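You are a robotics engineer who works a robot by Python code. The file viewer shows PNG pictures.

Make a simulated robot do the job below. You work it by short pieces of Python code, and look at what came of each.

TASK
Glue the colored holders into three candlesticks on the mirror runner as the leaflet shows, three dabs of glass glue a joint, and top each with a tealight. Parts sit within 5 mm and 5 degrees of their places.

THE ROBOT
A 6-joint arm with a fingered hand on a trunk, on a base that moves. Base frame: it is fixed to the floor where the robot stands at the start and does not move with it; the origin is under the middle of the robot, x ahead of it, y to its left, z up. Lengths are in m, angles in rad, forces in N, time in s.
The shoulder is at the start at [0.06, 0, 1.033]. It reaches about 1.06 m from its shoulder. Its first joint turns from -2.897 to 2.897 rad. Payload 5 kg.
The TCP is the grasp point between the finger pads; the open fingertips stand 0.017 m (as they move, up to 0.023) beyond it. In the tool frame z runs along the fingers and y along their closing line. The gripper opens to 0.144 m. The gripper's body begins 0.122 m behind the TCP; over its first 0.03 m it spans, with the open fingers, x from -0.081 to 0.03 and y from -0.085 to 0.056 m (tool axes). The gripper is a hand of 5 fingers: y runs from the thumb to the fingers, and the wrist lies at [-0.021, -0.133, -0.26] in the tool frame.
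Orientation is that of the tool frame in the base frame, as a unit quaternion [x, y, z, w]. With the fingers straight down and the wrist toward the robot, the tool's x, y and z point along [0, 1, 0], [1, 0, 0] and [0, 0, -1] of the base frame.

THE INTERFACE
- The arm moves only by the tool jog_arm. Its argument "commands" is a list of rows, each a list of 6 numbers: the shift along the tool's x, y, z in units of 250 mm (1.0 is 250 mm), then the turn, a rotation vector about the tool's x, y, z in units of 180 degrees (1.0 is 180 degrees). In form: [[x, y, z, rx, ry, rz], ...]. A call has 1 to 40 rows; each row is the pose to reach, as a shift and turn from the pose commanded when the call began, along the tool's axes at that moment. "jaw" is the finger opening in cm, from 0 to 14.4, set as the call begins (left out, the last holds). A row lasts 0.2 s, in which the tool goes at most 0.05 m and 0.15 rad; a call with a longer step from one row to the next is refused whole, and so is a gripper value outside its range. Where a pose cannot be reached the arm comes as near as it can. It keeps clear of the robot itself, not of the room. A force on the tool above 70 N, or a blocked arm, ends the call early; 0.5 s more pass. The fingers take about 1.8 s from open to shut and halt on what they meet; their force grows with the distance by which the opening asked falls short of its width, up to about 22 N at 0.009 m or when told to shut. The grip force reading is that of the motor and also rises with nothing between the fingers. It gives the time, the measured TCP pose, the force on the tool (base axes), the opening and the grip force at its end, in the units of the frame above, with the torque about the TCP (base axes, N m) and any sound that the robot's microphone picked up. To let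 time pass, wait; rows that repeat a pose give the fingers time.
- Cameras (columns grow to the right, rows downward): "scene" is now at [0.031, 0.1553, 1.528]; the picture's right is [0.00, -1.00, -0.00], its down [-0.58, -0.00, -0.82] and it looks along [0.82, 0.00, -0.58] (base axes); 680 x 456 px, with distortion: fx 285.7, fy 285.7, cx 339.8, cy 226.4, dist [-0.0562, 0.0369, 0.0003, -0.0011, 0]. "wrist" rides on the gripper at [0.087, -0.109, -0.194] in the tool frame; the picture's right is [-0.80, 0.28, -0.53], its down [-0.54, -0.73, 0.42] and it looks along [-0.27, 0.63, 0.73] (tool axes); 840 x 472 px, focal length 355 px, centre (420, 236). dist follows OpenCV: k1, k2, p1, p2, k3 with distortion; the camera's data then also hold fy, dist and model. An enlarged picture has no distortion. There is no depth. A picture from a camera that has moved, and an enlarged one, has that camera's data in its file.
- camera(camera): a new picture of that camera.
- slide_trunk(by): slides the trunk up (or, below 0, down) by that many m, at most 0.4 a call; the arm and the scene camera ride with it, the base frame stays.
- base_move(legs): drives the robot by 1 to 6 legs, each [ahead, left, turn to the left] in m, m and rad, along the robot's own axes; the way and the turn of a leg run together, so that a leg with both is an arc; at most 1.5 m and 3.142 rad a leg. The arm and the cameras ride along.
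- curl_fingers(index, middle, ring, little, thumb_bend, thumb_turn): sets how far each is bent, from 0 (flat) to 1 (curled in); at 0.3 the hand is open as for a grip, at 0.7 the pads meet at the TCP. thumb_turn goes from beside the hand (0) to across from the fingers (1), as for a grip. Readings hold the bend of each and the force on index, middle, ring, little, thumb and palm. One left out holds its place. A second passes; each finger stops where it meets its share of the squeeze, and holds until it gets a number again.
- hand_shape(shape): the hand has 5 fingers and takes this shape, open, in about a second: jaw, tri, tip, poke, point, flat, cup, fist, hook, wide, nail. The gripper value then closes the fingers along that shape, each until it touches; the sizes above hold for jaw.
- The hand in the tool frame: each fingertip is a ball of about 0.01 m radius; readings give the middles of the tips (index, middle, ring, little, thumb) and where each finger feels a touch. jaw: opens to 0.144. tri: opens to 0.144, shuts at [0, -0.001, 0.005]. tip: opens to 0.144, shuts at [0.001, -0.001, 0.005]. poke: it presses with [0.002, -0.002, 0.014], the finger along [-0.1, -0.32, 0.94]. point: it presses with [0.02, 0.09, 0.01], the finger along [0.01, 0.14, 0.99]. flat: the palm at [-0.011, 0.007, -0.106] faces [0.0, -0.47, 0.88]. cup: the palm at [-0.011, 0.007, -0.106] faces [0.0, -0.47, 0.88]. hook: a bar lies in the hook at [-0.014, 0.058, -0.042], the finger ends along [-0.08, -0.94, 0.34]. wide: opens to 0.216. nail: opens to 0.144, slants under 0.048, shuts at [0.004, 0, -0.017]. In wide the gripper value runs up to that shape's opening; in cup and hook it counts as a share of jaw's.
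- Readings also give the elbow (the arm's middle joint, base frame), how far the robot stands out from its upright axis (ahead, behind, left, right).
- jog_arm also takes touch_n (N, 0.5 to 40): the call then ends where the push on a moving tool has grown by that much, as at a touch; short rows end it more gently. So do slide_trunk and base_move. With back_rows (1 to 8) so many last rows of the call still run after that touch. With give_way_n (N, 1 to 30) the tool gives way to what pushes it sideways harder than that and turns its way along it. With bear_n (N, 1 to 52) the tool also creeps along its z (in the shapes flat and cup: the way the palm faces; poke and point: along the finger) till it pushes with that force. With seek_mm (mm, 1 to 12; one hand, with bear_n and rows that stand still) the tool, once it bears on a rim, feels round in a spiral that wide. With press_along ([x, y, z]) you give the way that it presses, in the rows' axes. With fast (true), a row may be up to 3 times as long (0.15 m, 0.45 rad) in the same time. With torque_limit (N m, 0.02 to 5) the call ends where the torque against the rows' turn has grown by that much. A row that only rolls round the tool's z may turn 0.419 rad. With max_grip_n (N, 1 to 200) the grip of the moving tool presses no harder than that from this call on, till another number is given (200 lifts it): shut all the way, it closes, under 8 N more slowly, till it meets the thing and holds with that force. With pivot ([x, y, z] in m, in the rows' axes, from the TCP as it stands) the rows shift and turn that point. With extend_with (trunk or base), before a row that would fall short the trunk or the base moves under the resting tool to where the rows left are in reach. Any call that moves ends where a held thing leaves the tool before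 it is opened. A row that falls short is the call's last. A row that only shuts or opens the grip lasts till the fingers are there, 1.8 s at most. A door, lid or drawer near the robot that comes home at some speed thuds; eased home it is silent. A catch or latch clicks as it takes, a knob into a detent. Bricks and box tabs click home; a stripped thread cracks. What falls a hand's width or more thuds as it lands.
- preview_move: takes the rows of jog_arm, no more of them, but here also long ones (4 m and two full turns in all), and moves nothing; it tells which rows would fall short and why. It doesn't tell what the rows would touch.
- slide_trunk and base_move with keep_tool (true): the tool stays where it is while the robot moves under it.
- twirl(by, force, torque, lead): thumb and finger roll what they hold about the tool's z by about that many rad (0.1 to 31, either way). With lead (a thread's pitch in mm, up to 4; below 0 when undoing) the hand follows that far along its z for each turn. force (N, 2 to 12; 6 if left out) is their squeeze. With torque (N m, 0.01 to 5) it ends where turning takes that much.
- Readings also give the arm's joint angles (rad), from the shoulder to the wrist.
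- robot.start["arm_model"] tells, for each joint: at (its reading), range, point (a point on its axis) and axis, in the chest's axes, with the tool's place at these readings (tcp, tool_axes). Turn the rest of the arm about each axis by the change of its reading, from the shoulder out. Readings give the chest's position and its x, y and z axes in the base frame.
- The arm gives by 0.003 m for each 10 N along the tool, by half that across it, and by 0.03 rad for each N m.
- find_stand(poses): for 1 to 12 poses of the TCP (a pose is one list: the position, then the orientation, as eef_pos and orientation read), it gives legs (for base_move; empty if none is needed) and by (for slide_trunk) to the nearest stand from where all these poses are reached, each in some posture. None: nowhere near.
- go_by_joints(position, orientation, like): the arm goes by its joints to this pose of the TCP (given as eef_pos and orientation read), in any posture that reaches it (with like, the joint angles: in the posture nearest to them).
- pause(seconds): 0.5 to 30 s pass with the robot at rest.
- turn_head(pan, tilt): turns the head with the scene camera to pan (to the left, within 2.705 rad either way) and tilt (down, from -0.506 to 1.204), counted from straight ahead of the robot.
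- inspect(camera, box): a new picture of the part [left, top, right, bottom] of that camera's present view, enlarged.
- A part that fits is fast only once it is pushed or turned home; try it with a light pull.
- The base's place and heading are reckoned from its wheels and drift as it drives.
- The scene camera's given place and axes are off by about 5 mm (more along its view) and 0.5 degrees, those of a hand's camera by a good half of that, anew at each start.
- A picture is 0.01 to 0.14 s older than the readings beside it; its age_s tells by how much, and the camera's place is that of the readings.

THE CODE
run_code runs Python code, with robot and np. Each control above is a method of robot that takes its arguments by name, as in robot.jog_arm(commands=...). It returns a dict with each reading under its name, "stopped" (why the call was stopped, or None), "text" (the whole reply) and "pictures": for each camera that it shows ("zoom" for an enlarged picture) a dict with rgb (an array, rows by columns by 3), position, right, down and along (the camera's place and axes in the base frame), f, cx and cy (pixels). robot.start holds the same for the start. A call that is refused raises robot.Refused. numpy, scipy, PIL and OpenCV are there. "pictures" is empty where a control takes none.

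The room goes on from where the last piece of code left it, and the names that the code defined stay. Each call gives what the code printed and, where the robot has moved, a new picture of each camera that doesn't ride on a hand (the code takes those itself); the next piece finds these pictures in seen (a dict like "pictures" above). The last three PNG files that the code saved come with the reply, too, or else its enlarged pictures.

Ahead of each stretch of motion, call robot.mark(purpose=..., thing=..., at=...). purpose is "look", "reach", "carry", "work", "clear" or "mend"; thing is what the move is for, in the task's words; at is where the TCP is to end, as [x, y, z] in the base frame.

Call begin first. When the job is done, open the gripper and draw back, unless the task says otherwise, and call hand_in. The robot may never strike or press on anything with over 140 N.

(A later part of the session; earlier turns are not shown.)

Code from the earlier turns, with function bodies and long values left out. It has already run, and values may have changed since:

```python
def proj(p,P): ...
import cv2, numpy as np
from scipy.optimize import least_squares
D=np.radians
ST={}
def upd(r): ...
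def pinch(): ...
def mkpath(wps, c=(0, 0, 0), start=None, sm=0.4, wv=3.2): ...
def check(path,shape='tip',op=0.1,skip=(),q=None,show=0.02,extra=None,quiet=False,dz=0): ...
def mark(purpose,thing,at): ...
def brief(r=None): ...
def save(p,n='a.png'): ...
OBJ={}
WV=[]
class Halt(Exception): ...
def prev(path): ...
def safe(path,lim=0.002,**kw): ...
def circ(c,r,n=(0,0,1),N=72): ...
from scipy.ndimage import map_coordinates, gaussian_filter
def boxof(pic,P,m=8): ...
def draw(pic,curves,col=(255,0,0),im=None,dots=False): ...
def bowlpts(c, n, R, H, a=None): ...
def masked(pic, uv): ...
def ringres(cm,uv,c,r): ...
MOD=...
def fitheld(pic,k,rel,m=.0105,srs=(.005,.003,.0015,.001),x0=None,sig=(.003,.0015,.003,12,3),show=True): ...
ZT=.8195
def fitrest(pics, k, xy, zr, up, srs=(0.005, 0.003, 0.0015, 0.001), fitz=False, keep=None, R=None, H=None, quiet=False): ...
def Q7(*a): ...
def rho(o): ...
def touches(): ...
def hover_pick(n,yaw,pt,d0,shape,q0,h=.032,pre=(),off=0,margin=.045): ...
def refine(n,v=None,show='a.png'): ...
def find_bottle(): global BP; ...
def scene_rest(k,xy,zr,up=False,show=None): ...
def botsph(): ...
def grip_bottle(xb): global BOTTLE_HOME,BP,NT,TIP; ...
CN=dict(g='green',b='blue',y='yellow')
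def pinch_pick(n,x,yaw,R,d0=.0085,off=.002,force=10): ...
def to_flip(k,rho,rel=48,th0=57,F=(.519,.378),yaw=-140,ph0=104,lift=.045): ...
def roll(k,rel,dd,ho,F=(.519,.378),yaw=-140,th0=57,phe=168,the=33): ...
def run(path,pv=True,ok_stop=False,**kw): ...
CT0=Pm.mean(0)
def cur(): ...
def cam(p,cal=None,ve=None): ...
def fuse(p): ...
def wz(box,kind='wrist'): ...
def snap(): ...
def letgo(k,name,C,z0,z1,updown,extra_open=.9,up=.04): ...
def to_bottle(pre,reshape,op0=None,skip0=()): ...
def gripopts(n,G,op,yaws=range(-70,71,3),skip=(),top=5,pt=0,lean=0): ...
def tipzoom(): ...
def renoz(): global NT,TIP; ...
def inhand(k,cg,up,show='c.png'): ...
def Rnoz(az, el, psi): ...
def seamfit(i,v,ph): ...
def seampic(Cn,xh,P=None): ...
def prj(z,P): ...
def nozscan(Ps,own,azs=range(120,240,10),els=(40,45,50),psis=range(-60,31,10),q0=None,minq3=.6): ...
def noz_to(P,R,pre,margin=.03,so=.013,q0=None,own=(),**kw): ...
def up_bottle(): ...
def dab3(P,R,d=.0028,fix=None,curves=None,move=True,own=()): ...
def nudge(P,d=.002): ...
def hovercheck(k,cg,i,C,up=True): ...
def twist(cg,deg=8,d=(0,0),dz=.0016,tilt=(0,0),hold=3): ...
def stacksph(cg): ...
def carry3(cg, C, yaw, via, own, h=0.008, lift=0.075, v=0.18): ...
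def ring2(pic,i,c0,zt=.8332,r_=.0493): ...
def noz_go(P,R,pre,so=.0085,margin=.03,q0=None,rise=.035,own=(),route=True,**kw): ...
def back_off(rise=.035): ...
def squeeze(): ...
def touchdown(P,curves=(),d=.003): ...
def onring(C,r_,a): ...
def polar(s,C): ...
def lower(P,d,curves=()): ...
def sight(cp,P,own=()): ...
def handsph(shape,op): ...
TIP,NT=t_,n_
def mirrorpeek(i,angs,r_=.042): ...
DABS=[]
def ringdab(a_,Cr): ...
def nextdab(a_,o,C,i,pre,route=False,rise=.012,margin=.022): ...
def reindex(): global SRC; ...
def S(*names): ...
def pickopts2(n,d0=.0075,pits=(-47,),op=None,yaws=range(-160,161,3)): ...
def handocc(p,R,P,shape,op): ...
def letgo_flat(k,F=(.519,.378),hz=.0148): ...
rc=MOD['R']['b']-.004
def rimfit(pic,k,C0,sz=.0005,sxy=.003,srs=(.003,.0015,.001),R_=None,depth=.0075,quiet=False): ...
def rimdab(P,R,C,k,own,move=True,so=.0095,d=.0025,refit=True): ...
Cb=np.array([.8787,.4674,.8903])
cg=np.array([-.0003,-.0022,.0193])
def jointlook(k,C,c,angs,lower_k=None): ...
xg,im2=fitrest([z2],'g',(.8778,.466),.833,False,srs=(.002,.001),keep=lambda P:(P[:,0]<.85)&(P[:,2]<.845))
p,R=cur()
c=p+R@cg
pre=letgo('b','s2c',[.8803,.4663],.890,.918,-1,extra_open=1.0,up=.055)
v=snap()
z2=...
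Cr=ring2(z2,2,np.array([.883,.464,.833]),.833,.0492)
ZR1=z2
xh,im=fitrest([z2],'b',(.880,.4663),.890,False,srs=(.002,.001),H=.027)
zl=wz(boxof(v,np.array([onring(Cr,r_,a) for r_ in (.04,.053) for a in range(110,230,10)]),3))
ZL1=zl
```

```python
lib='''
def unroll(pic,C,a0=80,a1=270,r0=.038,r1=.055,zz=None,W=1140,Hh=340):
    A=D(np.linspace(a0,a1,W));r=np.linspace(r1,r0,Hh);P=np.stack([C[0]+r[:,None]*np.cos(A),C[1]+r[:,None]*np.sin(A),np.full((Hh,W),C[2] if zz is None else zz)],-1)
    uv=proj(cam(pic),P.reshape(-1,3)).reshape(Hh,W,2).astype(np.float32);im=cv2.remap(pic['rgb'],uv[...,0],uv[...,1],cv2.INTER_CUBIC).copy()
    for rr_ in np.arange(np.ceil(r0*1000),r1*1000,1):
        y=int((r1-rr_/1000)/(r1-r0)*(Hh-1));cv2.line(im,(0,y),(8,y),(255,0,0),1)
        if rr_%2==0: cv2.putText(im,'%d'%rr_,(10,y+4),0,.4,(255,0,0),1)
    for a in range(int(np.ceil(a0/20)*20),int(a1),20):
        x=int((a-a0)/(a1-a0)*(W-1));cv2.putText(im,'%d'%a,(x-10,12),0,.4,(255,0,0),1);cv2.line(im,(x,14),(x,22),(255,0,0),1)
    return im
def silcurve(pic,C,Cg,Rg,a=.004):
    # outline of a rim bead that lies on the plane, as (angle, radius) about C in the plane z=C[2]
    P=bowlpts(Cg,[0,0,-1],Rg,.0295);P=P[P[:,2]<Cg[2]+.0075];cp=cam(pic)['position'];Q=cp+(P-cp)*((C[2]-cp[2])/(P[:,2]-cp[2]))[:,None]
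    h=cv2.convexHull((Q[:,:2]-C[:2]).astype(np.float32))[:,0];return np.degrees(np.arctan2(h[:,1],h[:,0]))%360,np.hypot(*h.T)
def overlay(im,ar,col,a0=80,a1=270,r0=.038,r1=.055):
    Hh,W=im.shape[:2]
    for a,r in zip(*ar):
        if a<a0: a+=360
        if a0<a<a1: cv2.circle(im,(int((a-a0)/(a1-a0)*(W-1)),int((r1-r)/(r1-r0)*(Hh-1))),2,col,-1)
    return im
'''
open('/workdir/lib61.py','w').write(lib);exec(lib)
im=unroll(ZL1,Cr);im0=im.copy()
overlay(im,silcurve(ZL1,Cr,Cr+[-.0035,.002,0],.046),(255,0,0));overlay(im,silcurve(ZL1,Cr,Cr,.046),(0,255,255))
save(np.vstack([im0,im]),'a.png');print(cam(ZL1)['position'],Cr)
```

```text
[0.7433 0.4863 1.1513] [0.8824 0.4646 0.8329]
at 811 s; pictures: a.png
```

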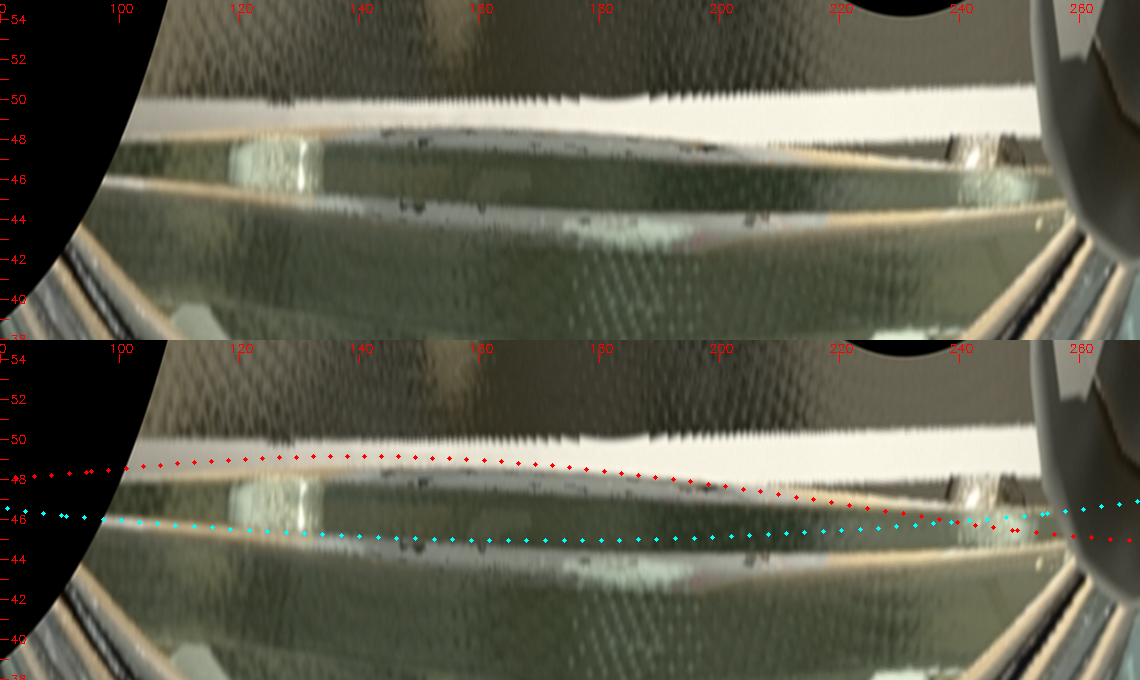

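```python
S('ringpts','ringres')
for i,v_ in enumerate(WV[-16:]):
    print(i-16,cam(v_)['position'],v_['rgb'].shape)
```

```text
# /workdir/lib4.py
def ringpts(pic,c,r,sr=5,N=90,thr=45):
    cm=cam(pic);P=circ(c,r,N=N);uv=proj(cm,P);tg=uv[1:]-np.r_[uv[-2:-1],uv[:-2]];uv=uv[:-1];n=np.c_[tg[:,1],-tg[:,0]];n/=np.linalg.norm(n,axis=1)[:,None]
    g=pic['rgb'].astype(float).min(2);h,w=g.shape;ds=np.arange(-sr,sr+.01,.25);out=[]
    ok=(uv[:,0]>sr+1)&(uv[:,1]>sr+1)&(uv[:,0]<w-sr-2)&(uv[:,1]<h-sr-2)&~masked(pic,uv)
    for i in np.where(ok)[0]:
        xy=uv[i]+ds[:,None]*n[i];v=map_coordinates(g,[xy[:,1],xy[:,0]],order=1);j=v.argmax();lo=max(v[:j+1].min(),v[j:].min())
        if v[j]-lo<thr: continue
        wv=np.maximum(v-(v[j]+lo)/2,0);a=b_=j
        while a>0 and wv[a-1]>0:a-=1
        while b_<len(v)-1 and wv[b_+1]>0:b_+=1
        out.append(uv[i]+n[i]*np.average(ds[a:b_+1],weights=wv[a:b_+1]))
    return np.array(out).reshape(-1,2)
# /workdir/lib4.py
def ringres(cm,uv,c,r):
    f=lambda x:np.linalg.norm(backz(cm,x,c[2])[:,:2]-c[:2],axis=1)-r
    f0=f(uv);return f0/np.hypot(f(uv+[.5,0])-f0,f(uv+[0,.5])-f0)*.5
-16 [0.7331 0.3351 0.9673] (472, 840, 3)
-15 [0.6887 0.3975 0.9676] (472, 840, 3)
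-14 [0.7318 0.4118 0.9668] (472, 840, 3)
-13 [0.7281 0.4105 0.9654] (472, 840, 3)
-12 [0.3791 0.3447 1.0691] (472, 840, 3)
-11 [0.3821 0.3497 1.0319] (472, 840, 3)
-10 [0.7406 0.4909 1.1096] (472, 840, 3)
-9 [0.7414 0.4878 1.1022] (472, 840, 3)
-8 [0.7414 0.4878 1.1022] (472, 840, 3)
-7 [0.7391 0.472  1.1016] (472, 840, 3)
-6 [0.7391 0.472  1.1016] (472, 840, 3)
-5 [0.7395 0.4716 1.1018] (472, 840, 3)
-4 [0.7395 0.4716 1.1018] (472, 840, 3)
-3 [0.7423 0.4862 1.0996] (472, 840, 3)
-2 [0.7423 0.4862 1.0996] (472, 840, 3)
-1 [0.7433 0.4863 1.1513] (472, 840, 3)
at 811 s; pictures: none, as the robot has not moved
```

```python
lib='''
def ringouter(pic,C0,r0=.0505,sz=.0003,thr=30,quiet=False,sr_=.0002):
    cm=cam(pic);x=np.r_[C0,r0];g=gaussian_filter(pic['rgb'].astype(float).min(2),.5);h,w=g.shape
    for half in (.0035,.002):
        E=[]
        for a in np.arange(0,360,3):
            rs=np.linspace(x[3]-half-.001,x[3]+half,57);uv=proj(cm,np.array([onring(x[:3],r_,a) for r_ in rs]))
            if (uv<2).any() or (uv[:,0]>w-3).any() or (uv[:,1]>h-3).any() or masked(pic,uv[[0,-1]]).any(): continue
            v=map_coordinates(g,[uv[:,1],uv[:,0]],order=1);j=v[:-10].argmax();lo=v[j:].min()
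            if v[j]<125 or v[j]-lo<thr*1.5 or v[-8:].max()>lo+.35*(v[j]-lo): continue
            mid=(v[j]+lo)/2;m=j+np.argmax(v[j:]<mid);t=(v[m-1]-mid)/(v[m-1]-v[m]);E.append(uv[m-1]+t*(uv[m]-uv[m-1]))
        E=np.array(E);sc=.00015*pic['f']/np.linalg.norm(cm['position']-x[:3])+.1
        x=least_squares(lambda y:np.r_[rho(ringres(cm,E,y[:3],y[3])/sc)*.5,(y[2]-C0[2])/sz,(y[3]-r0)/sr_,(y[:2]-C0[:2])/.01],x,x_scale=.001).x
    if not quiet: print('ring outer',x,'n',len(E),'rms %.2f'%np.sqrt(np.mean(ringres(cm,E,x[:3],x[3])**2)))
    return x,E
'''
open('/workdir/lib62.py','w').write(lib);exec(lib)
ims=[]
for i in (-16,-15,-14,-13):
    v_=WV[i];xr,E=ringouter(v_,np.array([.8828,.4643,.833]),sz=.003)
    xb2,im=rimfit(v_,'b',np.array([.879,.4672,.8903]),sz=.01,sxy=.01,srs=(.002,.0015))
    cp=cam(v_)['position'];az=np.arctan2(cp[1]-.466,cp[0]-.88);lat=np.array([np.sin(az),-np.cos(az)]);print('  lateral dir %.0f offset mm %.2f'%(np.degrees(np.arctan2(lat[1],lat[0])),1000*(xb2[:2]-xr[:2])@lat),'all',((xb2-xr[:3])*1000).round(1))
    im=draw(v_,[E],col=(0,255,0),dots=True,im=im);b_=boxof(v_,np.r_[circ(xr[:3],.055),circ(xb2,.046)],4);b_=[int(max(0,t)) for t in b_];ims.append(cv2.resize(im[b_[1]:b_[3],b_[0]:b_[2]],(600,450),interpolation=cv2.INTER_CUBIC))
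save(np.vstack([np.hstack(ims[:2]),np.hstack(ims[2:])]),'a.png')
for p_ in (ZR1,ZL1,WV[-1],WV[-2],WV[-4],WV[-8],WV[-10]): ringouter(p_,np.array([.8828,.4643,.833]))
```

```text
ring outer [0.883  0.4647 0.8321 0.0505] n 48 rms 0.12
rim [0.8812 0.469  0.8894] shift [ 2.2  1.8 -0.9] n 78 rms px 1.21
  lateral dir 132 offset mm 4.41 all [-1.8  4.3 57.2]
ring outer [0.883  0.465  0.8326 0.0505] n 34 rms 0.57
rim [0.8803 0.4677 0.8902] shift [ 1.3  0.5 -0.1] n 82 rms px 1.22
  lateral dir 110 offset mm 3.44 all [-2.6  2.7 57.6]
ring outer [0.8835 0.4644 0.8326 0.0505] n 37 rms 0.81
rim [0.8776 0.4669 0.8915] shift [-1.4 -0.3  1.2] n 85 rms px 1.64
  lateral dir 110 offset mm 4.38 all [-5.9  2.5 58.9]
ring outer [0.8831 0.4646 0.834  0.0505] n 34 rms 0.09
rim [0.8799 0.4674 0.8917] shift [0.9 0.2 1.4] n 83 rms px 1.27
  lateral dir 110 offset mm 3.66 all [-3.1  2.7 57.7]
ring outer [0.8828 0.4643 0.833  0.0505] n 57 rms 1.33
ring outer [0.8828 0.4643 0.833  0.0505] n 49 rms 0.72
ring outer [0.8823 0.4649 0.833  0.0506] n 45 rms 0.13
ring outer [0.8826 0.464  0.833  0.0504] n 44 rms 0.25
ring outer [0.8829 0.4644 0.833  0.0506] n 46 rms 0.30
ring outer [0.8825 0.4637 0.833  0.0505] n 47 rms 0.26
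ring outer [0.8821 0.4639 0.833  0.0506] n 47 rms 0.13
at 811 s; pictures: a.png
```

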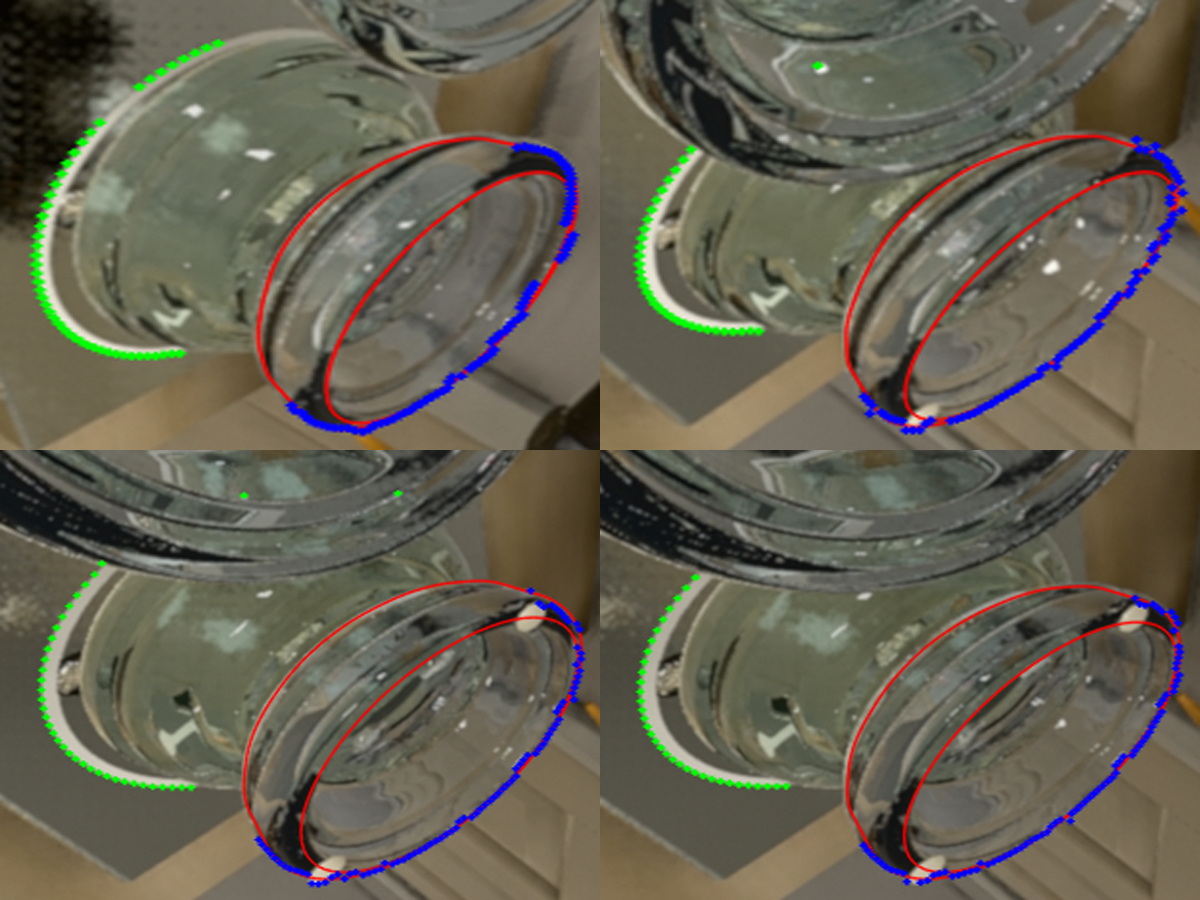

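```python
OBJ['s2c'][:2]=[.8798,.467];OBJ['s2'][:2]=[.8795,.4658]
for n in ('b2','b1','b3','b7'):
    o=[x for x in pickopts2(n,yaws=range(20,80,3)) if x[3][4]>.25];print(n,sorted(o,reverse=True)[:3])
    G=np.array([*MOD['pos'][n],MOD['zr']+MOD['dz']['b']-.0065]);print('   up',gripopts(n,G,.0966,top=3))
```

```text
b2 [(0.0047, 53, -47, [-0.4, 0.89, 1.67, -2.77, 0.52, 1.63], 1.48), (0.0024, 50, -47, [-0.42, 0.9, 1.65, -2.64, 0.54, 1.54], 1.46)]
   up [(-0.0019, -55, 'trayrim', 'mtip', 1.27, 1.44), (-0.0028, -58, 'trayrim', 'mtip', 1.33, 1.44), (-0.0034, -52, 'trayrim', 'itip', 1.2, 1.44)]
b1 [(0.0111, 65, -47, [-0.64, 1.08, 1.28, -2.33, 0.35, 1.28], 1.65), (0.0111, 62, -47, [-0.66, 1.09, 1.26, -2.18, 0.39, 1.14], 1.66), (0.0092, 59, -47, [-0.67, 1.1, 1.22, -2.05, 0.43, 1.03], 1.77)]
   up [(0.0053, 65, 'trayrim', 'mtip', 1.02, -1.26), (0.0029, 62, 'trayrim', 'mtip', 0.93, -1.2), (0.0008, 59, 'trayrim', 'mtip', 0.86, -1.14)]
b3 [(0.0064, 47, -47, [-0.94, 1.24, 0.96, -1.59, 0.85, 0.62], 2.18), (0.006, 50, -47, [-0.93, 1.2, 1.02, -1.64, 0.79, 0.67], 2.13), (0.0041, 53, -47, [-0.92, 1.17, 1.08, -1.69, 0.73, 0.73], 2.07)]
   up [(0.0089, 29, 'y3', 'ttip', 0.46, 0.36), (0.0084, 32, 'trayrim', 'itip', 0.44, 0.23), (0.0064, 26, 'y3', 'ttip', 0.48, 0.48)]
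b7 [(0.0085, 44, -47, [-1.21, 1.01, 1.41, -1.69, 1.09, 0.91], 1.89), (0.0072, 47, -47, [-1.21, 0.99, 1.46, -1.73, 1.04, 0.95], 1.85), (0.0071, 41, -47, [-1.22, 1.04, 1.36, -1.65, 1.14, 0.87], 1.93)]
   up [(0.0094, -43, 'y3', 'itip', 1.51, 1.69), (0.008, -46, 'trayrim', 'ttip', 1.57, 1.69), (0.0067, -40, 'y3', 'itip', 1.46, 1.68)]
at 811 s; pictures: none, as the robot has not moved
```

```python
lib='''
def go_pinch(n,yaw,q0,pre=(),pt=-47,margin=.05,cut=.35):
    k=n[0];pa,G,Rg,c,op=hover_pick(n,yaw,pt,.006,'tip',q0,pre=pre,margin=margin);m=max(3,int(len(pa)*cut))
    o=safe(pa[1:m],shape=ST['r']['shape'],op=ST['r']['opening'],lim=.001);safe(pa[m:],shape='tip',op=.144,q=o['q'],skip=tuple(OBJ),lim=.0,quiet=True);safe(pa[m:],shape='tip',op=op,q=o['q'],lim=.003)
    t=prev(pa[:40])
    if 'every row' not in t: raise Halt(t)
    mark('reach',CN[k]+' holder',G)
    A=mkpath([(p_,R_,.24,.68) for p_,R_ in pa[:m]][2::2]+[(pa[m-1][0],pa[m-1][1],.24,.68)]);run(A,pv=False)
    if ST['r']['shape']!='tip': upd(robot.hand_shape(shape='tip'))
    B_=mkpath([(p_,R_,.24,.68) for p_,R_ in pa[m:-4]]+[(pa[-4][0],pa[-4][1],.16,.68),(pa[-1][0],pa[-1][1],.1)]);safe(B_,shape='tip',op=op,lim=.003,quiet=True)
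    run(B_,jaw=round(200*MOD['R'][k]+1.1,2));brief();return G,Rg
'''
open('/workdir/lib63.py','w').write(lib);exec(lib)
G,Rg=go_pinch('b1',62,Q7(-.66,1.09,1.26,-2.18,.39,1.14),cut=.5)
x=refine('b1')
```

```text
rows 10 ikerr 0.0000 maxdq 0.10 q_end [-0.19  0.51  1.79 -1.47  0.35  1.04] |q6|min 0.35 {}
rows 12 ikerr 0.0000 maxdq 0.10 q_end [-0.66  1.03  1.28 -2.07  0.37  1.04] |q6|min 0.30 {'b1': (0.0194, 'ttip', 11)}
t 818.5 tcp [0.1673 0.4637 0.8821] pinch [0.1693 0.4659 0.879 ] F [ 0.0522  0.3568 -0.4   ] M [0.006  0.0216 0.    ] open 0.0983 ff [0.0, 0.0, 0.0, 0.1, 0.1, 0.1] tips [0.0005 0.0589 0.0045] [ 0.     -0.0603  0.004 ] q [-0.653  1.019  1.29  -2.094  0.367  1.058]
rest [0.1702 0.4667 0.854 ] n [119] rms 0.62
shift mm [3.1 0.9 0.4]
at 819 s; pictures: scene, a.png
```

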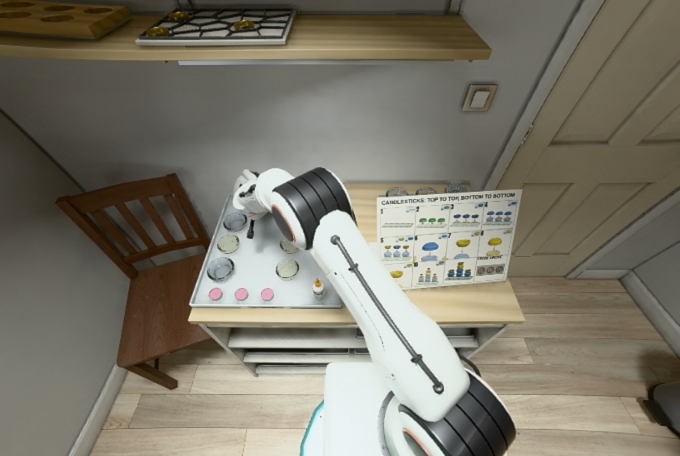

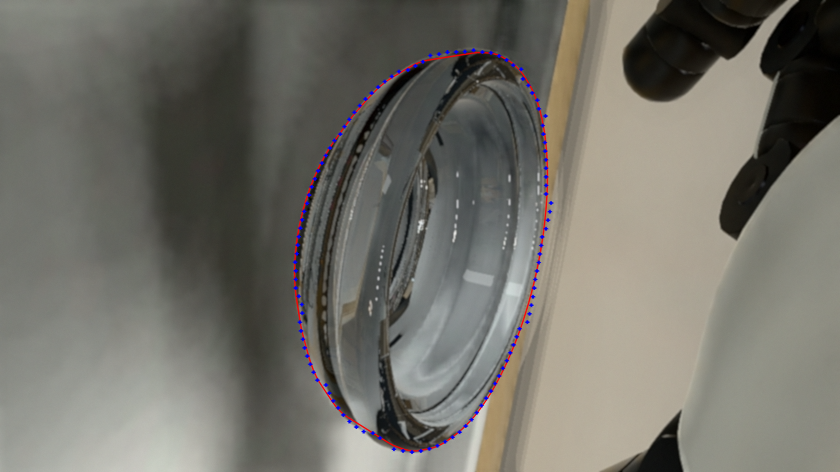

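```python
lib='''
def edgefit(k,starts=((47,.009),(42,.007),(47,.012))):
    zh=wz([330,230,480,400]);out=[]
    for rel_,m_ in starts:
        x,im=fitheld(zh,k,rel_,m=m_,sig=(.003,.001,.003,6,2),srs=(.002,.0015,.001))
        a=D(x[3]);n=np.array([-np.sin(a),0,-np.cos(a)]);hd=np.array([-np.cos(a),0,np.sin(a)]);v_=x[:3]-pinch();print('   depth %.4f hinge %.4f'%(v_@n,v_@hd));out.append(((x[3],v_@n,v_@hd),im[:,230:630]))
    save(np.hstack([o[1] for o in out]),'a.png');return [o[0] for o in out]
'''
open('/workdir/lib64.py','w').write(lib);exec(lib)
k='b';G=pinch_pick('b1',x-[.0005,.0005,-.0002],62,Rg)
tc=touches();span=tc[0][1]-tc[-1][1];print('span',span)
if span>.083:
    del OBJ['b1'];to_flip(k,MOD['R'][k]-.002);brief();E_=edgefit(k)
```

```text
rows 5 ikerr 0.0000 maxdq 0.04 q_end [-0.66  1.08  1.27 -2.2   0.39  1.17] |q6|min 0.37 {}
t 821.8 tcp [0.1682 0.4626 0.85  ] pinch [0.1718 0.4645 0.8463] F [-0.7361 -0.8174 -0.4   ] M [-0.0074  0.0067  0.    ] open 0.08 ff [9.6, 0.0, 0.1, 0.1, 9.4, 0.0] tips [0.0007 0.0495 0.0062] [ 0.0001 -0.0541  0.0036] q [-0.653  1.077  1.276 -2.218  0.387  1.185]
  > mean force: [-0.09, 0.26, -0.11]
  > touch: [[0.0, 0.0423, 0.0044], -, -, -, [-0.0018, -0.0456, 0.0046]]
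aimed [0.1688 0.4644 0.8457]
span 0.0879
rows 27 ikerr 0.0000 maxdq 0.13 q_end [-0.43  1.24  0.96 -1.52  1.97  2.81] |q6|min 0.40 {}
rows 32 ikerr 0.0000 maxdq 0.09 q_end [-0.45  1.33  0.91 -1.58  2.    2.91] |q6|min 0.37 {'y1': (0.0177, 'ttip', 0)}
t 829.1 tcp [0.5515 0.4013 0.8739] pinch [0.5533 0.4068 0.871 ] F [ 0.1338  0.1486 -1.6   ] M [-0.0305  0.0409  0.    ] open 0.0799 ff [9.3, 0.1, 0.0, 0.1, 9.1, 0.1] tips [0.0004 0.0478 0.0058] [ 0.0001 -0.0541  0.0055] q [-0.456  1.326  0.906 -1.585  2.019  2.902]
  > touch: [[-0.0002, 0.0403, 0.0042], -, -, -, [-0.0003, -0.045, 0.0057]]
held: off pinch mm [-1.3452  0.0441 -0.8223] rel 44.7 side -0.1 rim centre [0.5459 0.4004 0.8689] mouth [-0.7563 -0.6217 -0.2036] n 72 rms 0.45
   depth 0.0105 hinge 0.0004
held: off pinch mm [-0.8592 -0.7215  1.6273] rel 39.4 side -2.7 rim centre [0.5486 0.4036 0.869 ] mouth [-0.7959 -0.595  -0.1118] n 56 rms 0.68
   depth 0.0063 hinge 0.0017
held: off pinch mm [ 0.8678 -0.1146  0.9881] rel 44.8 side 0.0 rim centre [0.5456 0.4004 0.8692] mouth [-0.7549 -0.623  -0.2049] n 73 rms 0.46
   depth 0.0107 hinge 0.0001
at 829 s; pictures: scene, a.png
```

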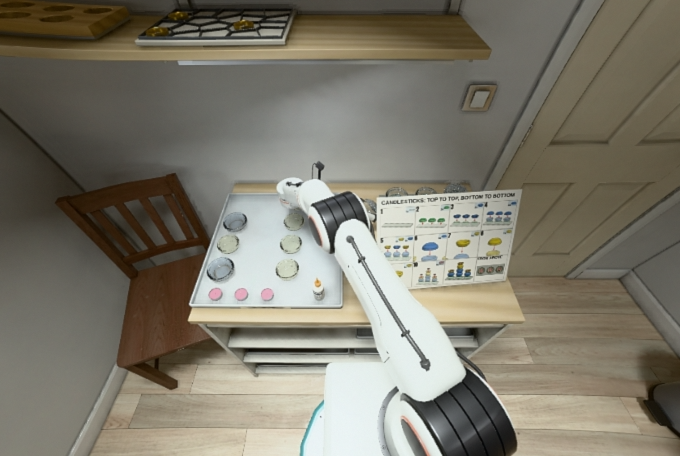

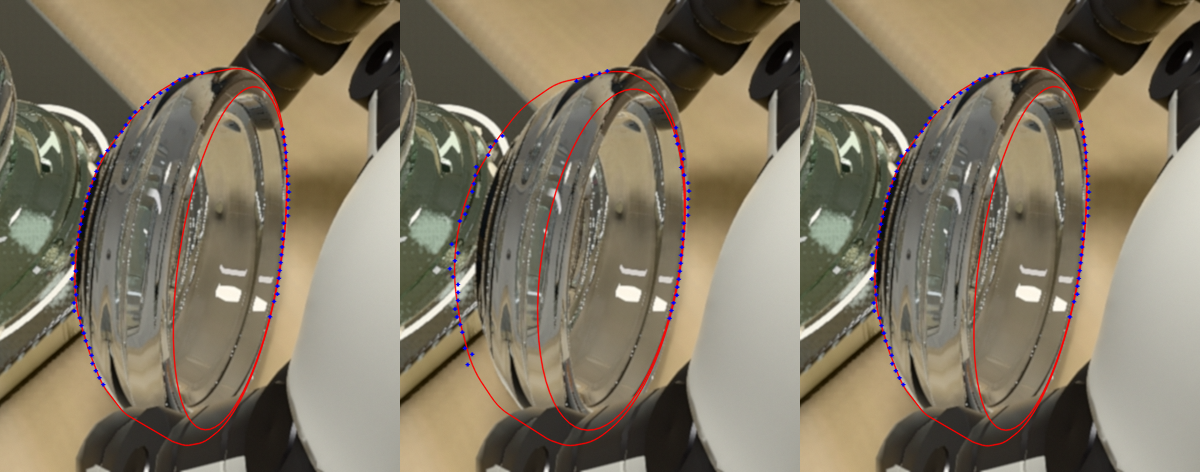

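```python
cw,nw=roll(k,*E_[0]);print(cw,nw)
if nw[2]<-.93 and min(ST['r']['finger forces'][0],ST['r']['finger forces'][4])>5:
    up=letgo_flat(k)
    v=snap();z=wz([330,230,480,400]);x,im=fitrest([z],k,(.516,.377),ZT,False,srs=(.004,.002,.001),H=.027);save(im[0],'b.png')
```

```text
rows 11 ikerr 0.0000 maxdq 0.08 q_end [-0.42  1.23  0.95 -1.23  1.9   2.66] |q6|min 1.90 {'table': (0.0073, 'itip', 10)}
t 832.4 tcp [0.5177 0.3737 0.8446] pinch [0.5194 0.3777 0.8413] F [1.5687 1.1441 6.1   ] M [-0.0037 -0.0639 -0.03  ] open 0.0655 ff [6.5, 0.0, 0.0, 0.0, 4.7, 0.1] tips [0.0015 0.0427 0.0062] [ 0.0012 -0.0466  0.0036] q [-0.422  1.222  0.962 -1.232  1.892  2.665]
  > touch: [[-0.0021, 0.0363, 0.0089], -, -, -, [-0.0007, -0.0391, 0.0093]]
held: off pinch mm [-5.1474 -1.0909  3.8802] rel 124.6 side -0.6 rim centre [0.5145 0.3758 0.8268] mouth [-0.295  -0.2345 -0.9263] n 32 rms 0.69
[0.5145 0.3758 0.8268] [-0.295  -0.2345 -0.9263]
at 832 s; pictures: scene, a.png
```

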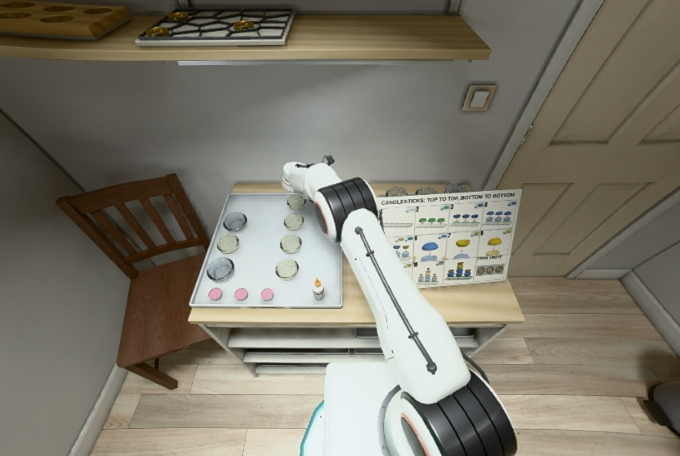

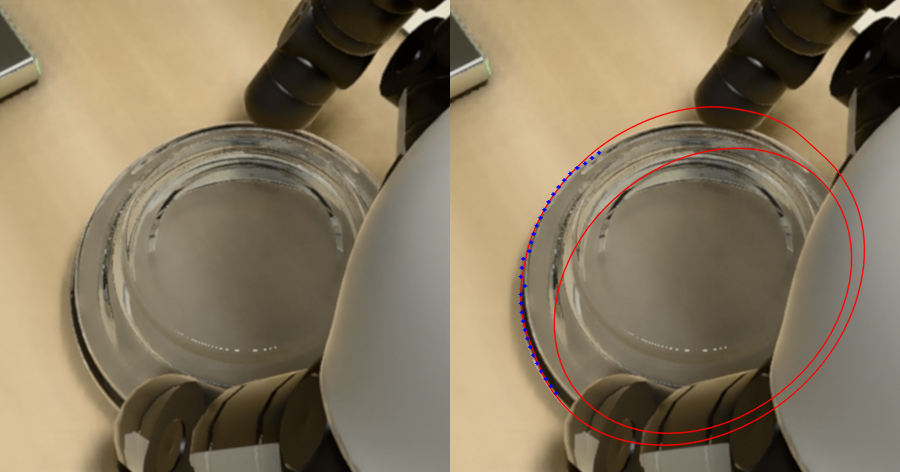

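```python
up=letgo_flat(k,hz=.05)
v=snap();z=wz([330,230,480,400]);x,im=fitrest([z],k,(.516,.377),ZT,False,srs=(.004,.002,.001),H=.027);save(im[0],'c.png')
OBJ['gp']=[x[0],x[1],MOD['R'][k],ZT,ZT+.028,-1]
to_bottle([up],True);brief()
GP=scene_rest(k,x,ZT,show='b.png');print(GP)
xb,im=find_bottle();save(im,'a.png')
```

```text
t 835.7 tcp [0.5187 0.3735 0.8459] pinch [0.5205 0.3763 0.8424] F [0.1934 0.3641 0.3   ] M [-0.0082  0.0208  0.    ] open 0.0994 ff [0.0, 0.1, 0.1, 0.0, 0.0, 0.0] tips [0.0018 0.0592 0.0055] [-0.0004 -0.0611  0.0039] q [-0.421  1.218  0.965 -1.23   1.89   2.665]
  > mean force: [0.0, -0.05, 0.23]
rest [0.5163 0.3754 0.8195] n [57] rms 0.66
rows 29 ikerr 0.0000 maxdq 0.14 q_end [-1.33  0.95  1.6  -2.    2.44  0.06] |q6|min 1.90 {}
rows 28 ikerr 0.0000 maxdq 0.11 q_end [-1.4   0.86  2.09 -1.36  1.68 -2.45] |q6|min 1.68 {}
t 849.8 tcp [0.3744 0.0257 0.9036] pinch [0.3754 0.0326 0.9077] F [ 0.03    0.7804 -0.5   ] M [0.0632 0.0104 0.    ] open 0.0658 ff [0.0, 0.0, 0.1, 0.1, 0.1, 0.0] tips [0.012 0.043 0.006] [ 0.0006 -0.0433  0.0042] q [-1.388  0.866  2.096 -1.377  1.679 -2.452]
rest [0.5166 0.3748 0.8195] n [119] rms 0.62
[0.5166 0.3748 0.8195]
bottle [0.3809 0.085  0.9386] shift mm [-0.6  1.3] 80
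at 850 s; pictures: scene, c.png, b.png, a.png
```

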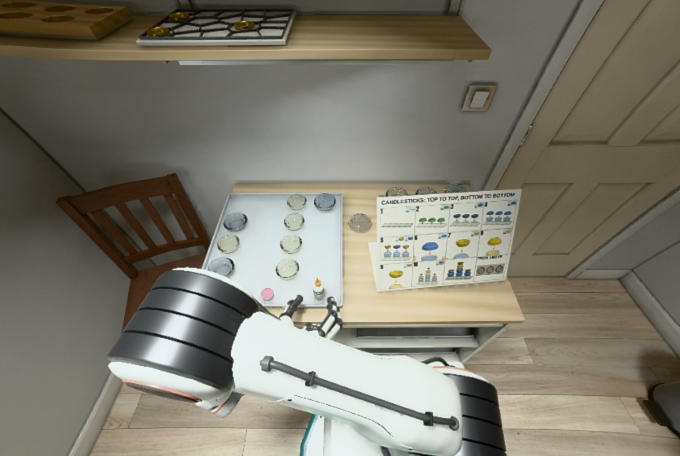

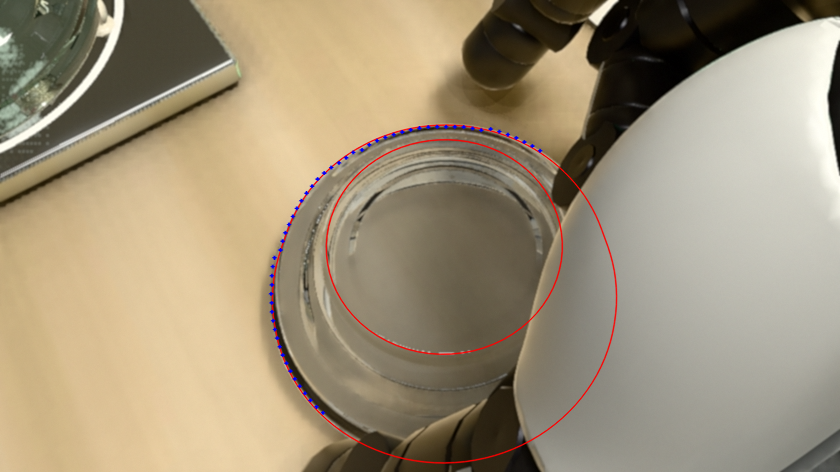

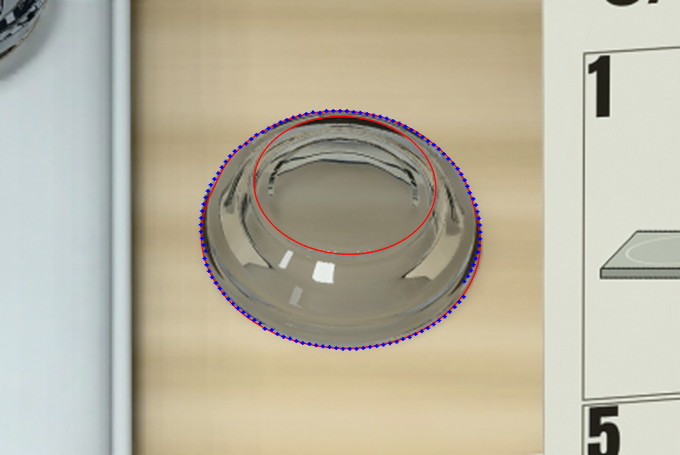

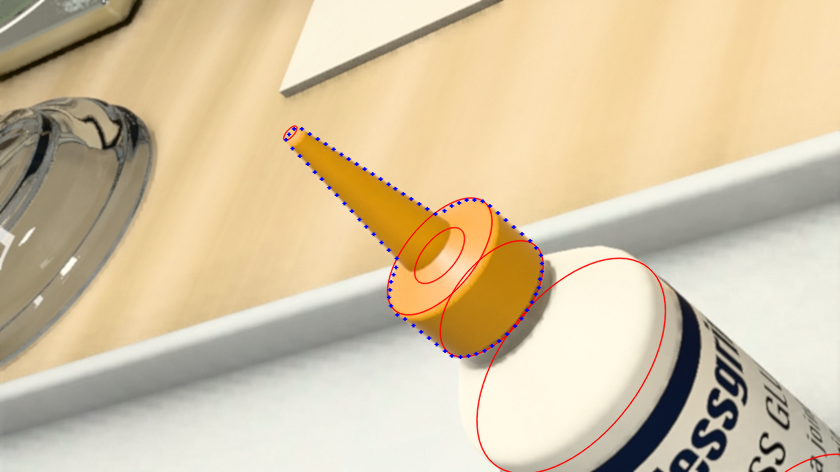

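```python
im=grip_bottle(xb);save(im,'a.png')
lib='''
def rimscan(C,k,own,angs=(290,145,75),azs=range(150,271,10),els=(43,47),psis=range(-45,46,5),top=10):
    rc=MOD['R'][k]-.004;Ps=[onring(C,rc,a) for a in angs];res=[]
    for x in nozscan(Ps,own,azs=azs,els=els,psis=psis):
        R=Rnoz(*x[1:4]);s=min(sight(P-R@TIP+R@CT0,P+[0,0,.003],own) for P in Ps);res.append((x,round(float(s),3)))
    for r_ in [r_ for r_ in res if r_[1]>.002][:top]: print('  ',r_)
    return res
'''
open('/workdir/lib65.py','w').write(lib);exec(lib)
Cb=np.array([.7708,.4598,.8902]);res=rimscan(Cb,'b',('s1b',),top=14)
```

```text
rows 7 ikerr 0.0000 maxdq 0.03 q_end [-1.25  0.96  2.03 -1.48  1.62 -2.41] |q6|min 1.62 {'table': (0.0075, 'lPIP', 6), 'trayrim': (0.0156, 'rDIP', 6)}
t 853.9 tcp [0.383  0.0799 0.8685] pinch [0.3801 0.0881 0.8723] F [0.372  1.0108 0.7   ] M [ 0.0082 -0.0208  0.    ] open 0.0245 ff [3.4, 1.4, 0.0, 0.1, 4.9, 0.0] tips [0.0132 0.02   0.0061] [-0.0007 -0.0284  0.0052] q [-1.253  0.956  2.033 -1.48   1.616 -2.41 ]
  > mean force: [-0.02, -0.19, 0.04]
  > touch: [[0.0122, 0.0117, 0.004], [-0.0122, 0.0136, 0.0064], -, -, [0.0003, -0.0195, 0.0038]]
nozzle tip [ 0.0667 -0.0049 -0.0215] e 21.0 side -1.5 n 75 rms 0.35 world [0.3784 0.0848 0.9381]
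   ((0.0194, 150, 47, -40, 10, 186, [-0.1, 1.1, 1.3, -2.0, 1.5, 0.6]), 0.01)
   ((0.0161, 160, 47, -35, 12, 192, [-0.1, 1.0, 1.4, -2.0, 1.4, 0.6]), 0.011)
   ((0.0151, 150, 43, -40, 13, 187, [-0.1, 1.0, 1.3, -1.9, 1.5, 0.7]), 0.013)
   ((0.0143, 160, 47, -30, 13, 188, [-0.1, 1.1, 1.3, -1.9, 1.4, 0.5]), 0.013)
   ((0.0129, 160, 43, -35, 15, 192, [-0.0, 1.0, 1.4, -1.9, 1.3, 0.7]), 0.014)
   ((0.0127, 150, 43, -35, 15, 182, [-0.0, 1.1, 1.2, -1.8, 1.5, 0.5]), 0.014)
   ((0.0122, 170, 47, -30, 13, 198, [-0.0, 1.0, 1.4, -2.0, 1.3, 0.7]), 0.013)
   ((0.0112, 210, 47, 0, 18, 210, [-0.0, 0.9, 1.4, -1.9, 1.0, 0.3]), 0.017)
   ((0.011, 220, 43, 5, 22, 215, [0.0, 0.9, 1.5, -1.9, 0.9, 0.2]), 0.02)
   ((0.0108, 160, 43, -30, 17, 188, [-0.0, 1.0, 1.3, -1.8, 1.4, 0.5]), 0.015)
   ((0.0105, 170, 47, -25, 15, 193, [-0.0, 1.0, 1.3, -1.9, 1.3, 0.5]), 0.014)
   ((0.0101, 180, 47, -25, 15, 203, [-0.0, 0.9, 1.5, -2.0, 1.1, 0.7]), 0.014)
   ((0.0099, 200, 47, -10, 18, 209, [-0.0, 0.9, 1.5, -2.0, 1.0, 0.5]), 0.016)
   ((0.0098, 210, 43, -5, 22, 214, [0.0, 0.9, 1.5, -1.9, 0.8, 0.4]), 0.02)
at 854 s; pictures: scene, a.png
```

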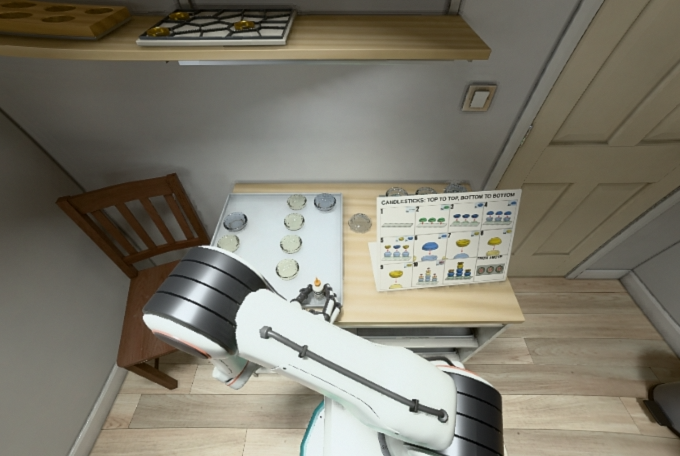

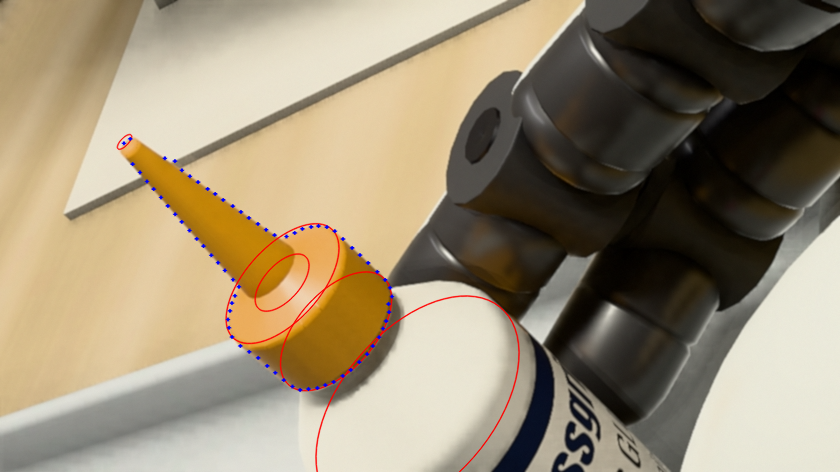

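```python
R=Rnoz(208,47,-2);ANG=(295,152,85);Ps=[onring(Cb,rc,a) for a in ANG]
for P in Ps: check([(P-R@TIP,R)],'tri',.03,extra=botsph()[1:],skip=('s1b',),q=Q7(0,.9,1.4,-1.9,1,.3),show=.02)
mark('carry','glass glue bottle',Ps[0]-R@(TIP+NT*.01))
noz_go(Ps[0],R,pre=up_bottle(),margin=.04,rise=.05,own=('s1b',),so=.0105);brief()
v=snap();renoz();z=wz(boxof(v,bowlpts(Cb,[0,0,1],MOD['R']['b'],.027),8))
xa,ia=rimfit(z,'b',Cb,sz=.01,sxy=.02);xc,ic=rimfit(z,'b',Cb,sz=.001,sxy=.0015);save(ic,'a.png');save(v['rgb'],'b.png')
xr,E=ringouter(v,np.array([.7712,.460,.833]),sz=.003)
```

```text
rows 1 ikerr 0.0000 maxdq 0.05 q_end [-0.01  0.94  1.45 -1.94  0.99  0.34] |q6|min 0.99 {'s2c': (0.0084, 'itip', 0)}
rows 1 ikerr 0.0000 maxdq 0.23 q_end [-0.09  1.08  1.17 -1.79  1.05  0.14] |q6|min 1.05 {}
rows 1 ikerr 0.0000 maxdq 0.33 q_end [-0.03  1.13  1.07 -1.77  1.    0.09] |q6|min 1.00 {'wall': (0.0181, 'side1', 0)}
rows 42 ikerr 0.0000 maxdq 0.12 q_end [-0.    0.93  1.44 -1.93  0.98  0.33] |q6|min 0.54 {'s2c': (0.009, 'itip', 41)}
t 864.1 tcp [0.833  0.4517 0.9497] pinch [0.8357 0.4455 0.9434] F [-0.0522 -0.3568 -0.8   ] M [0.0275 0.0156 0.    ] open 0.0244 ff [4.3, 1.4, 0.0, 0.0, 5.5, 0.0] tips [0.0132 0.02   0.0061] [ 0.0008 -0.0276  0.0033] q [-0.005  0.918  1.459 -1.939  0.984  0.335]
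  > touch: [[0.0122, 0.0125, 0.0036], [-0.0134, 0.0146, 0.0065], -, -, [0.001, -0.0194, 0.0041]]
nozzle tip [ 0.0662 -0.0037 -0.0224] e 21.4 side -0.8 n 80 rms 0.35 world [0.7928 0.4274 0.898 ]
rim [0.7694 0.4619 0.8902] shift [-1.4  2.1  0. ] n 80 rms px 1.88
rim [0.7693 0.4618 0.8903] shift [-1.5  2.   0.1] n 80 rms px 1.86
ring outer [0.7699 0.4604 0.8334 0.0505] n 58 rms 0.48
at 864 s; pictures: scene, a.png, b.png
```

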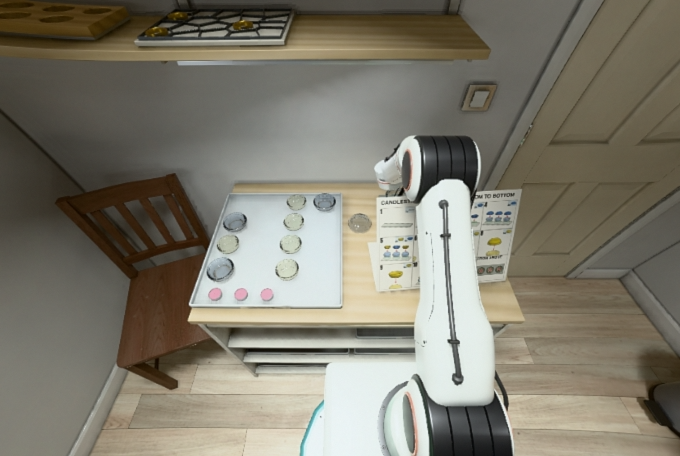

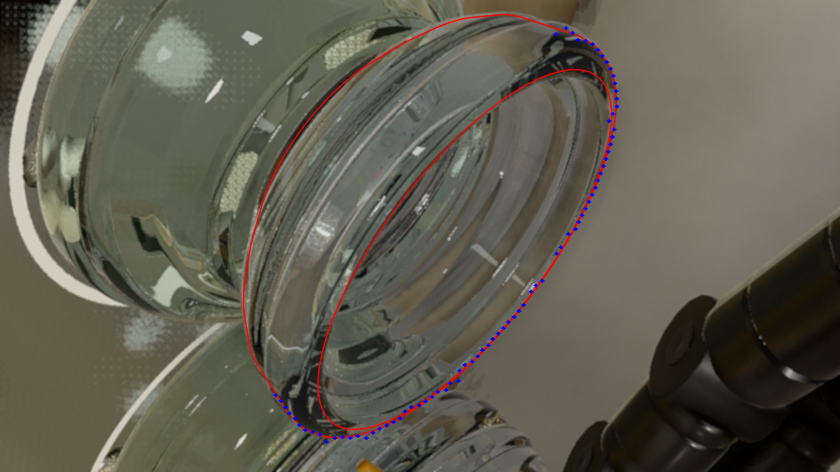

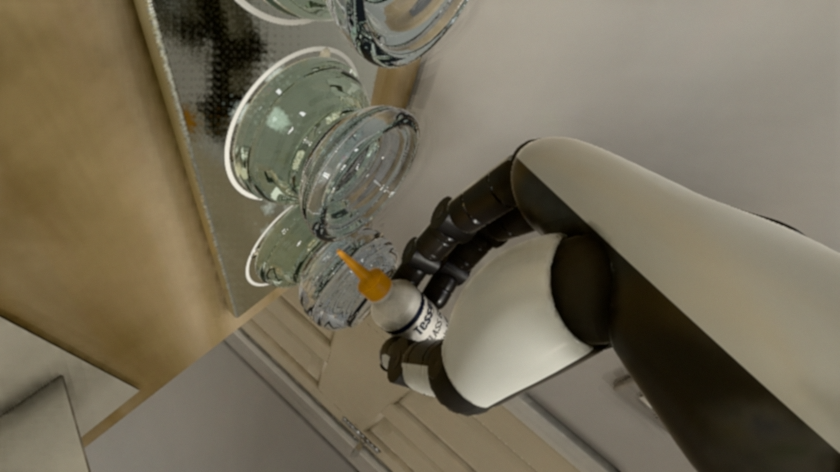

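```python
Cb=xc.copy();DABS.clear();mark('work','glass glue on blue holder',cur()[0])
im1,s,P=rimdab(onring(Cb,rc,ANG[0]),R,Cb,'b',('s1b',),move=False,d=.002,refit=False);save(im1,'a.png')
if s is not None:
    im2,s,P=rimdab(onring(Cb,rc,ANG[1]),R,Cb,'b',('s1b',),d=.002);save(im2,'b.png')
```

```text
nozzle tip [ 0.0664 -0.0026 -0.023 ] e 21.9 side 0.1 n 80 rms 0.34 world [0.7921 0.4284 0.8978]
  off axis mm [-0.   0.6 -0.2]
t 865.6 tip-P [1.4 2.4 0.3] F [0.07, -0.56, -0.71]
  dab seen, area 4821 off mm [-2.4 -0.1  0. ]
  r 38.4 angle -68
nozzle tip [ 0.0661 -0.0028 -0.0227] e 22.1 side -0.1 n 80 rms 0.27 world [0.7415 0.4825 0.8979]
rim [0.7683 0.461  0.8903] shift [-1.  -0.8  0. ] n 81 rms px 2.29
  off axis mm [-0.8  0.5  0.5]
t 869.2 tip-P [ 2.  -0.2 -0.7] F [-0.21, 0.15, -0.46]
  no dab seen
at 869 s; pictures: scene, a.png, b.png
```

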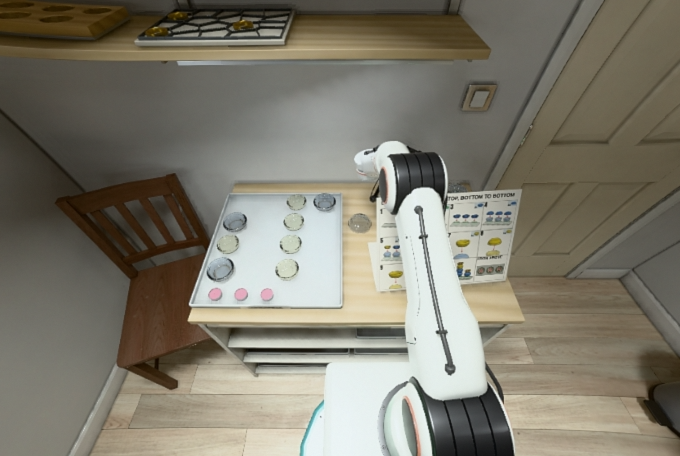

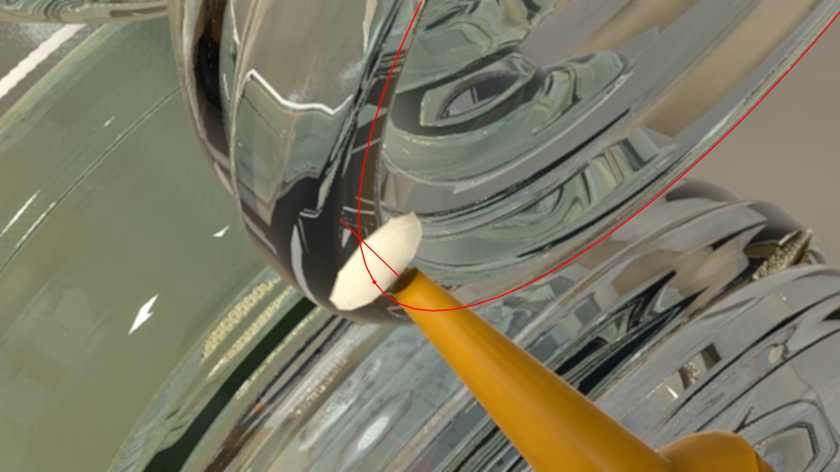

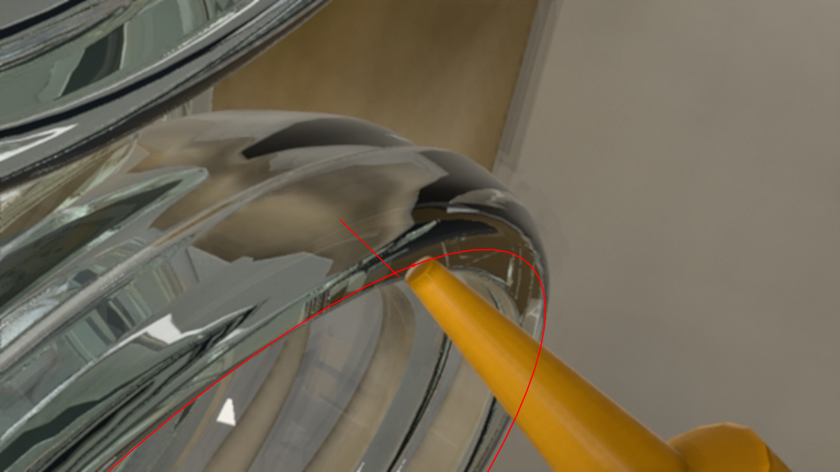

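```python
brief();im=renoz();save(im,'b.png');v=snap();z=wz(boxof(v,bowlpts(Cb,[0,0,1],MOD['R']['b'],.027),8))
x,im=rimfit(z,'b',Cb,sz=.002,sxy=.0015);p,R_=cur();tp=p+R_@TIP;n=R_@NT;hit=tp+n*(x[2]-tp[2])/n[2];print('tip',tp,'hit',hit,'L',np.linalg.norm(hit-tp));polar(hit,x);polar(tp,x)
save(draw(z,[np.array([tp,tp+n*.006])],im=im),'a.png');save(tipzoom()['rgb'],'c.png')
```

```text
t 869.2 tcp [0.7756 0.5034 0.9419] pinch [0.7786 0.4969 0.9362] F [ 0.1412  0.0074 -1.1   ] M [0.0134 0.0149 0.    ] open 0.0239 ff [6.8, 3.9, 0.0, 0.0, 10.5, 0.1] tips [0.0122 0.0195 0.0061] [ 0.0008 -0.028   0.0035] q [-0.091  1.068  1.187 -1.803  1.061  0.143]
  > mean force: [-0.21, 0.15, -0.46]
  > touch: [[0.0122, 0.0137, 0.0041], [-0.0125, 0.0138, 0.0062], -, -, [0.0013, -0.0191, 0.0043]]
nozzle tip [ 0.0656 -0.0021 -0.0238] e 23.0 side 0.2 n 80 rms 0.26 world [0.7349 0.4803 0.89  ]
rim [0.7693 0.4605 0.8898] shift [-0.1 -1.3 -0.5] n 77 rms px 2.60
tip [0.7349 0.4803 0.89  ] hit [0.7347 0.4802 0.8898] L 0.00029197408786179197
  r 39.8 angle 150
  r 39.6 angle 150
at 869 s; pictures: b.png, a.png, c.png
```

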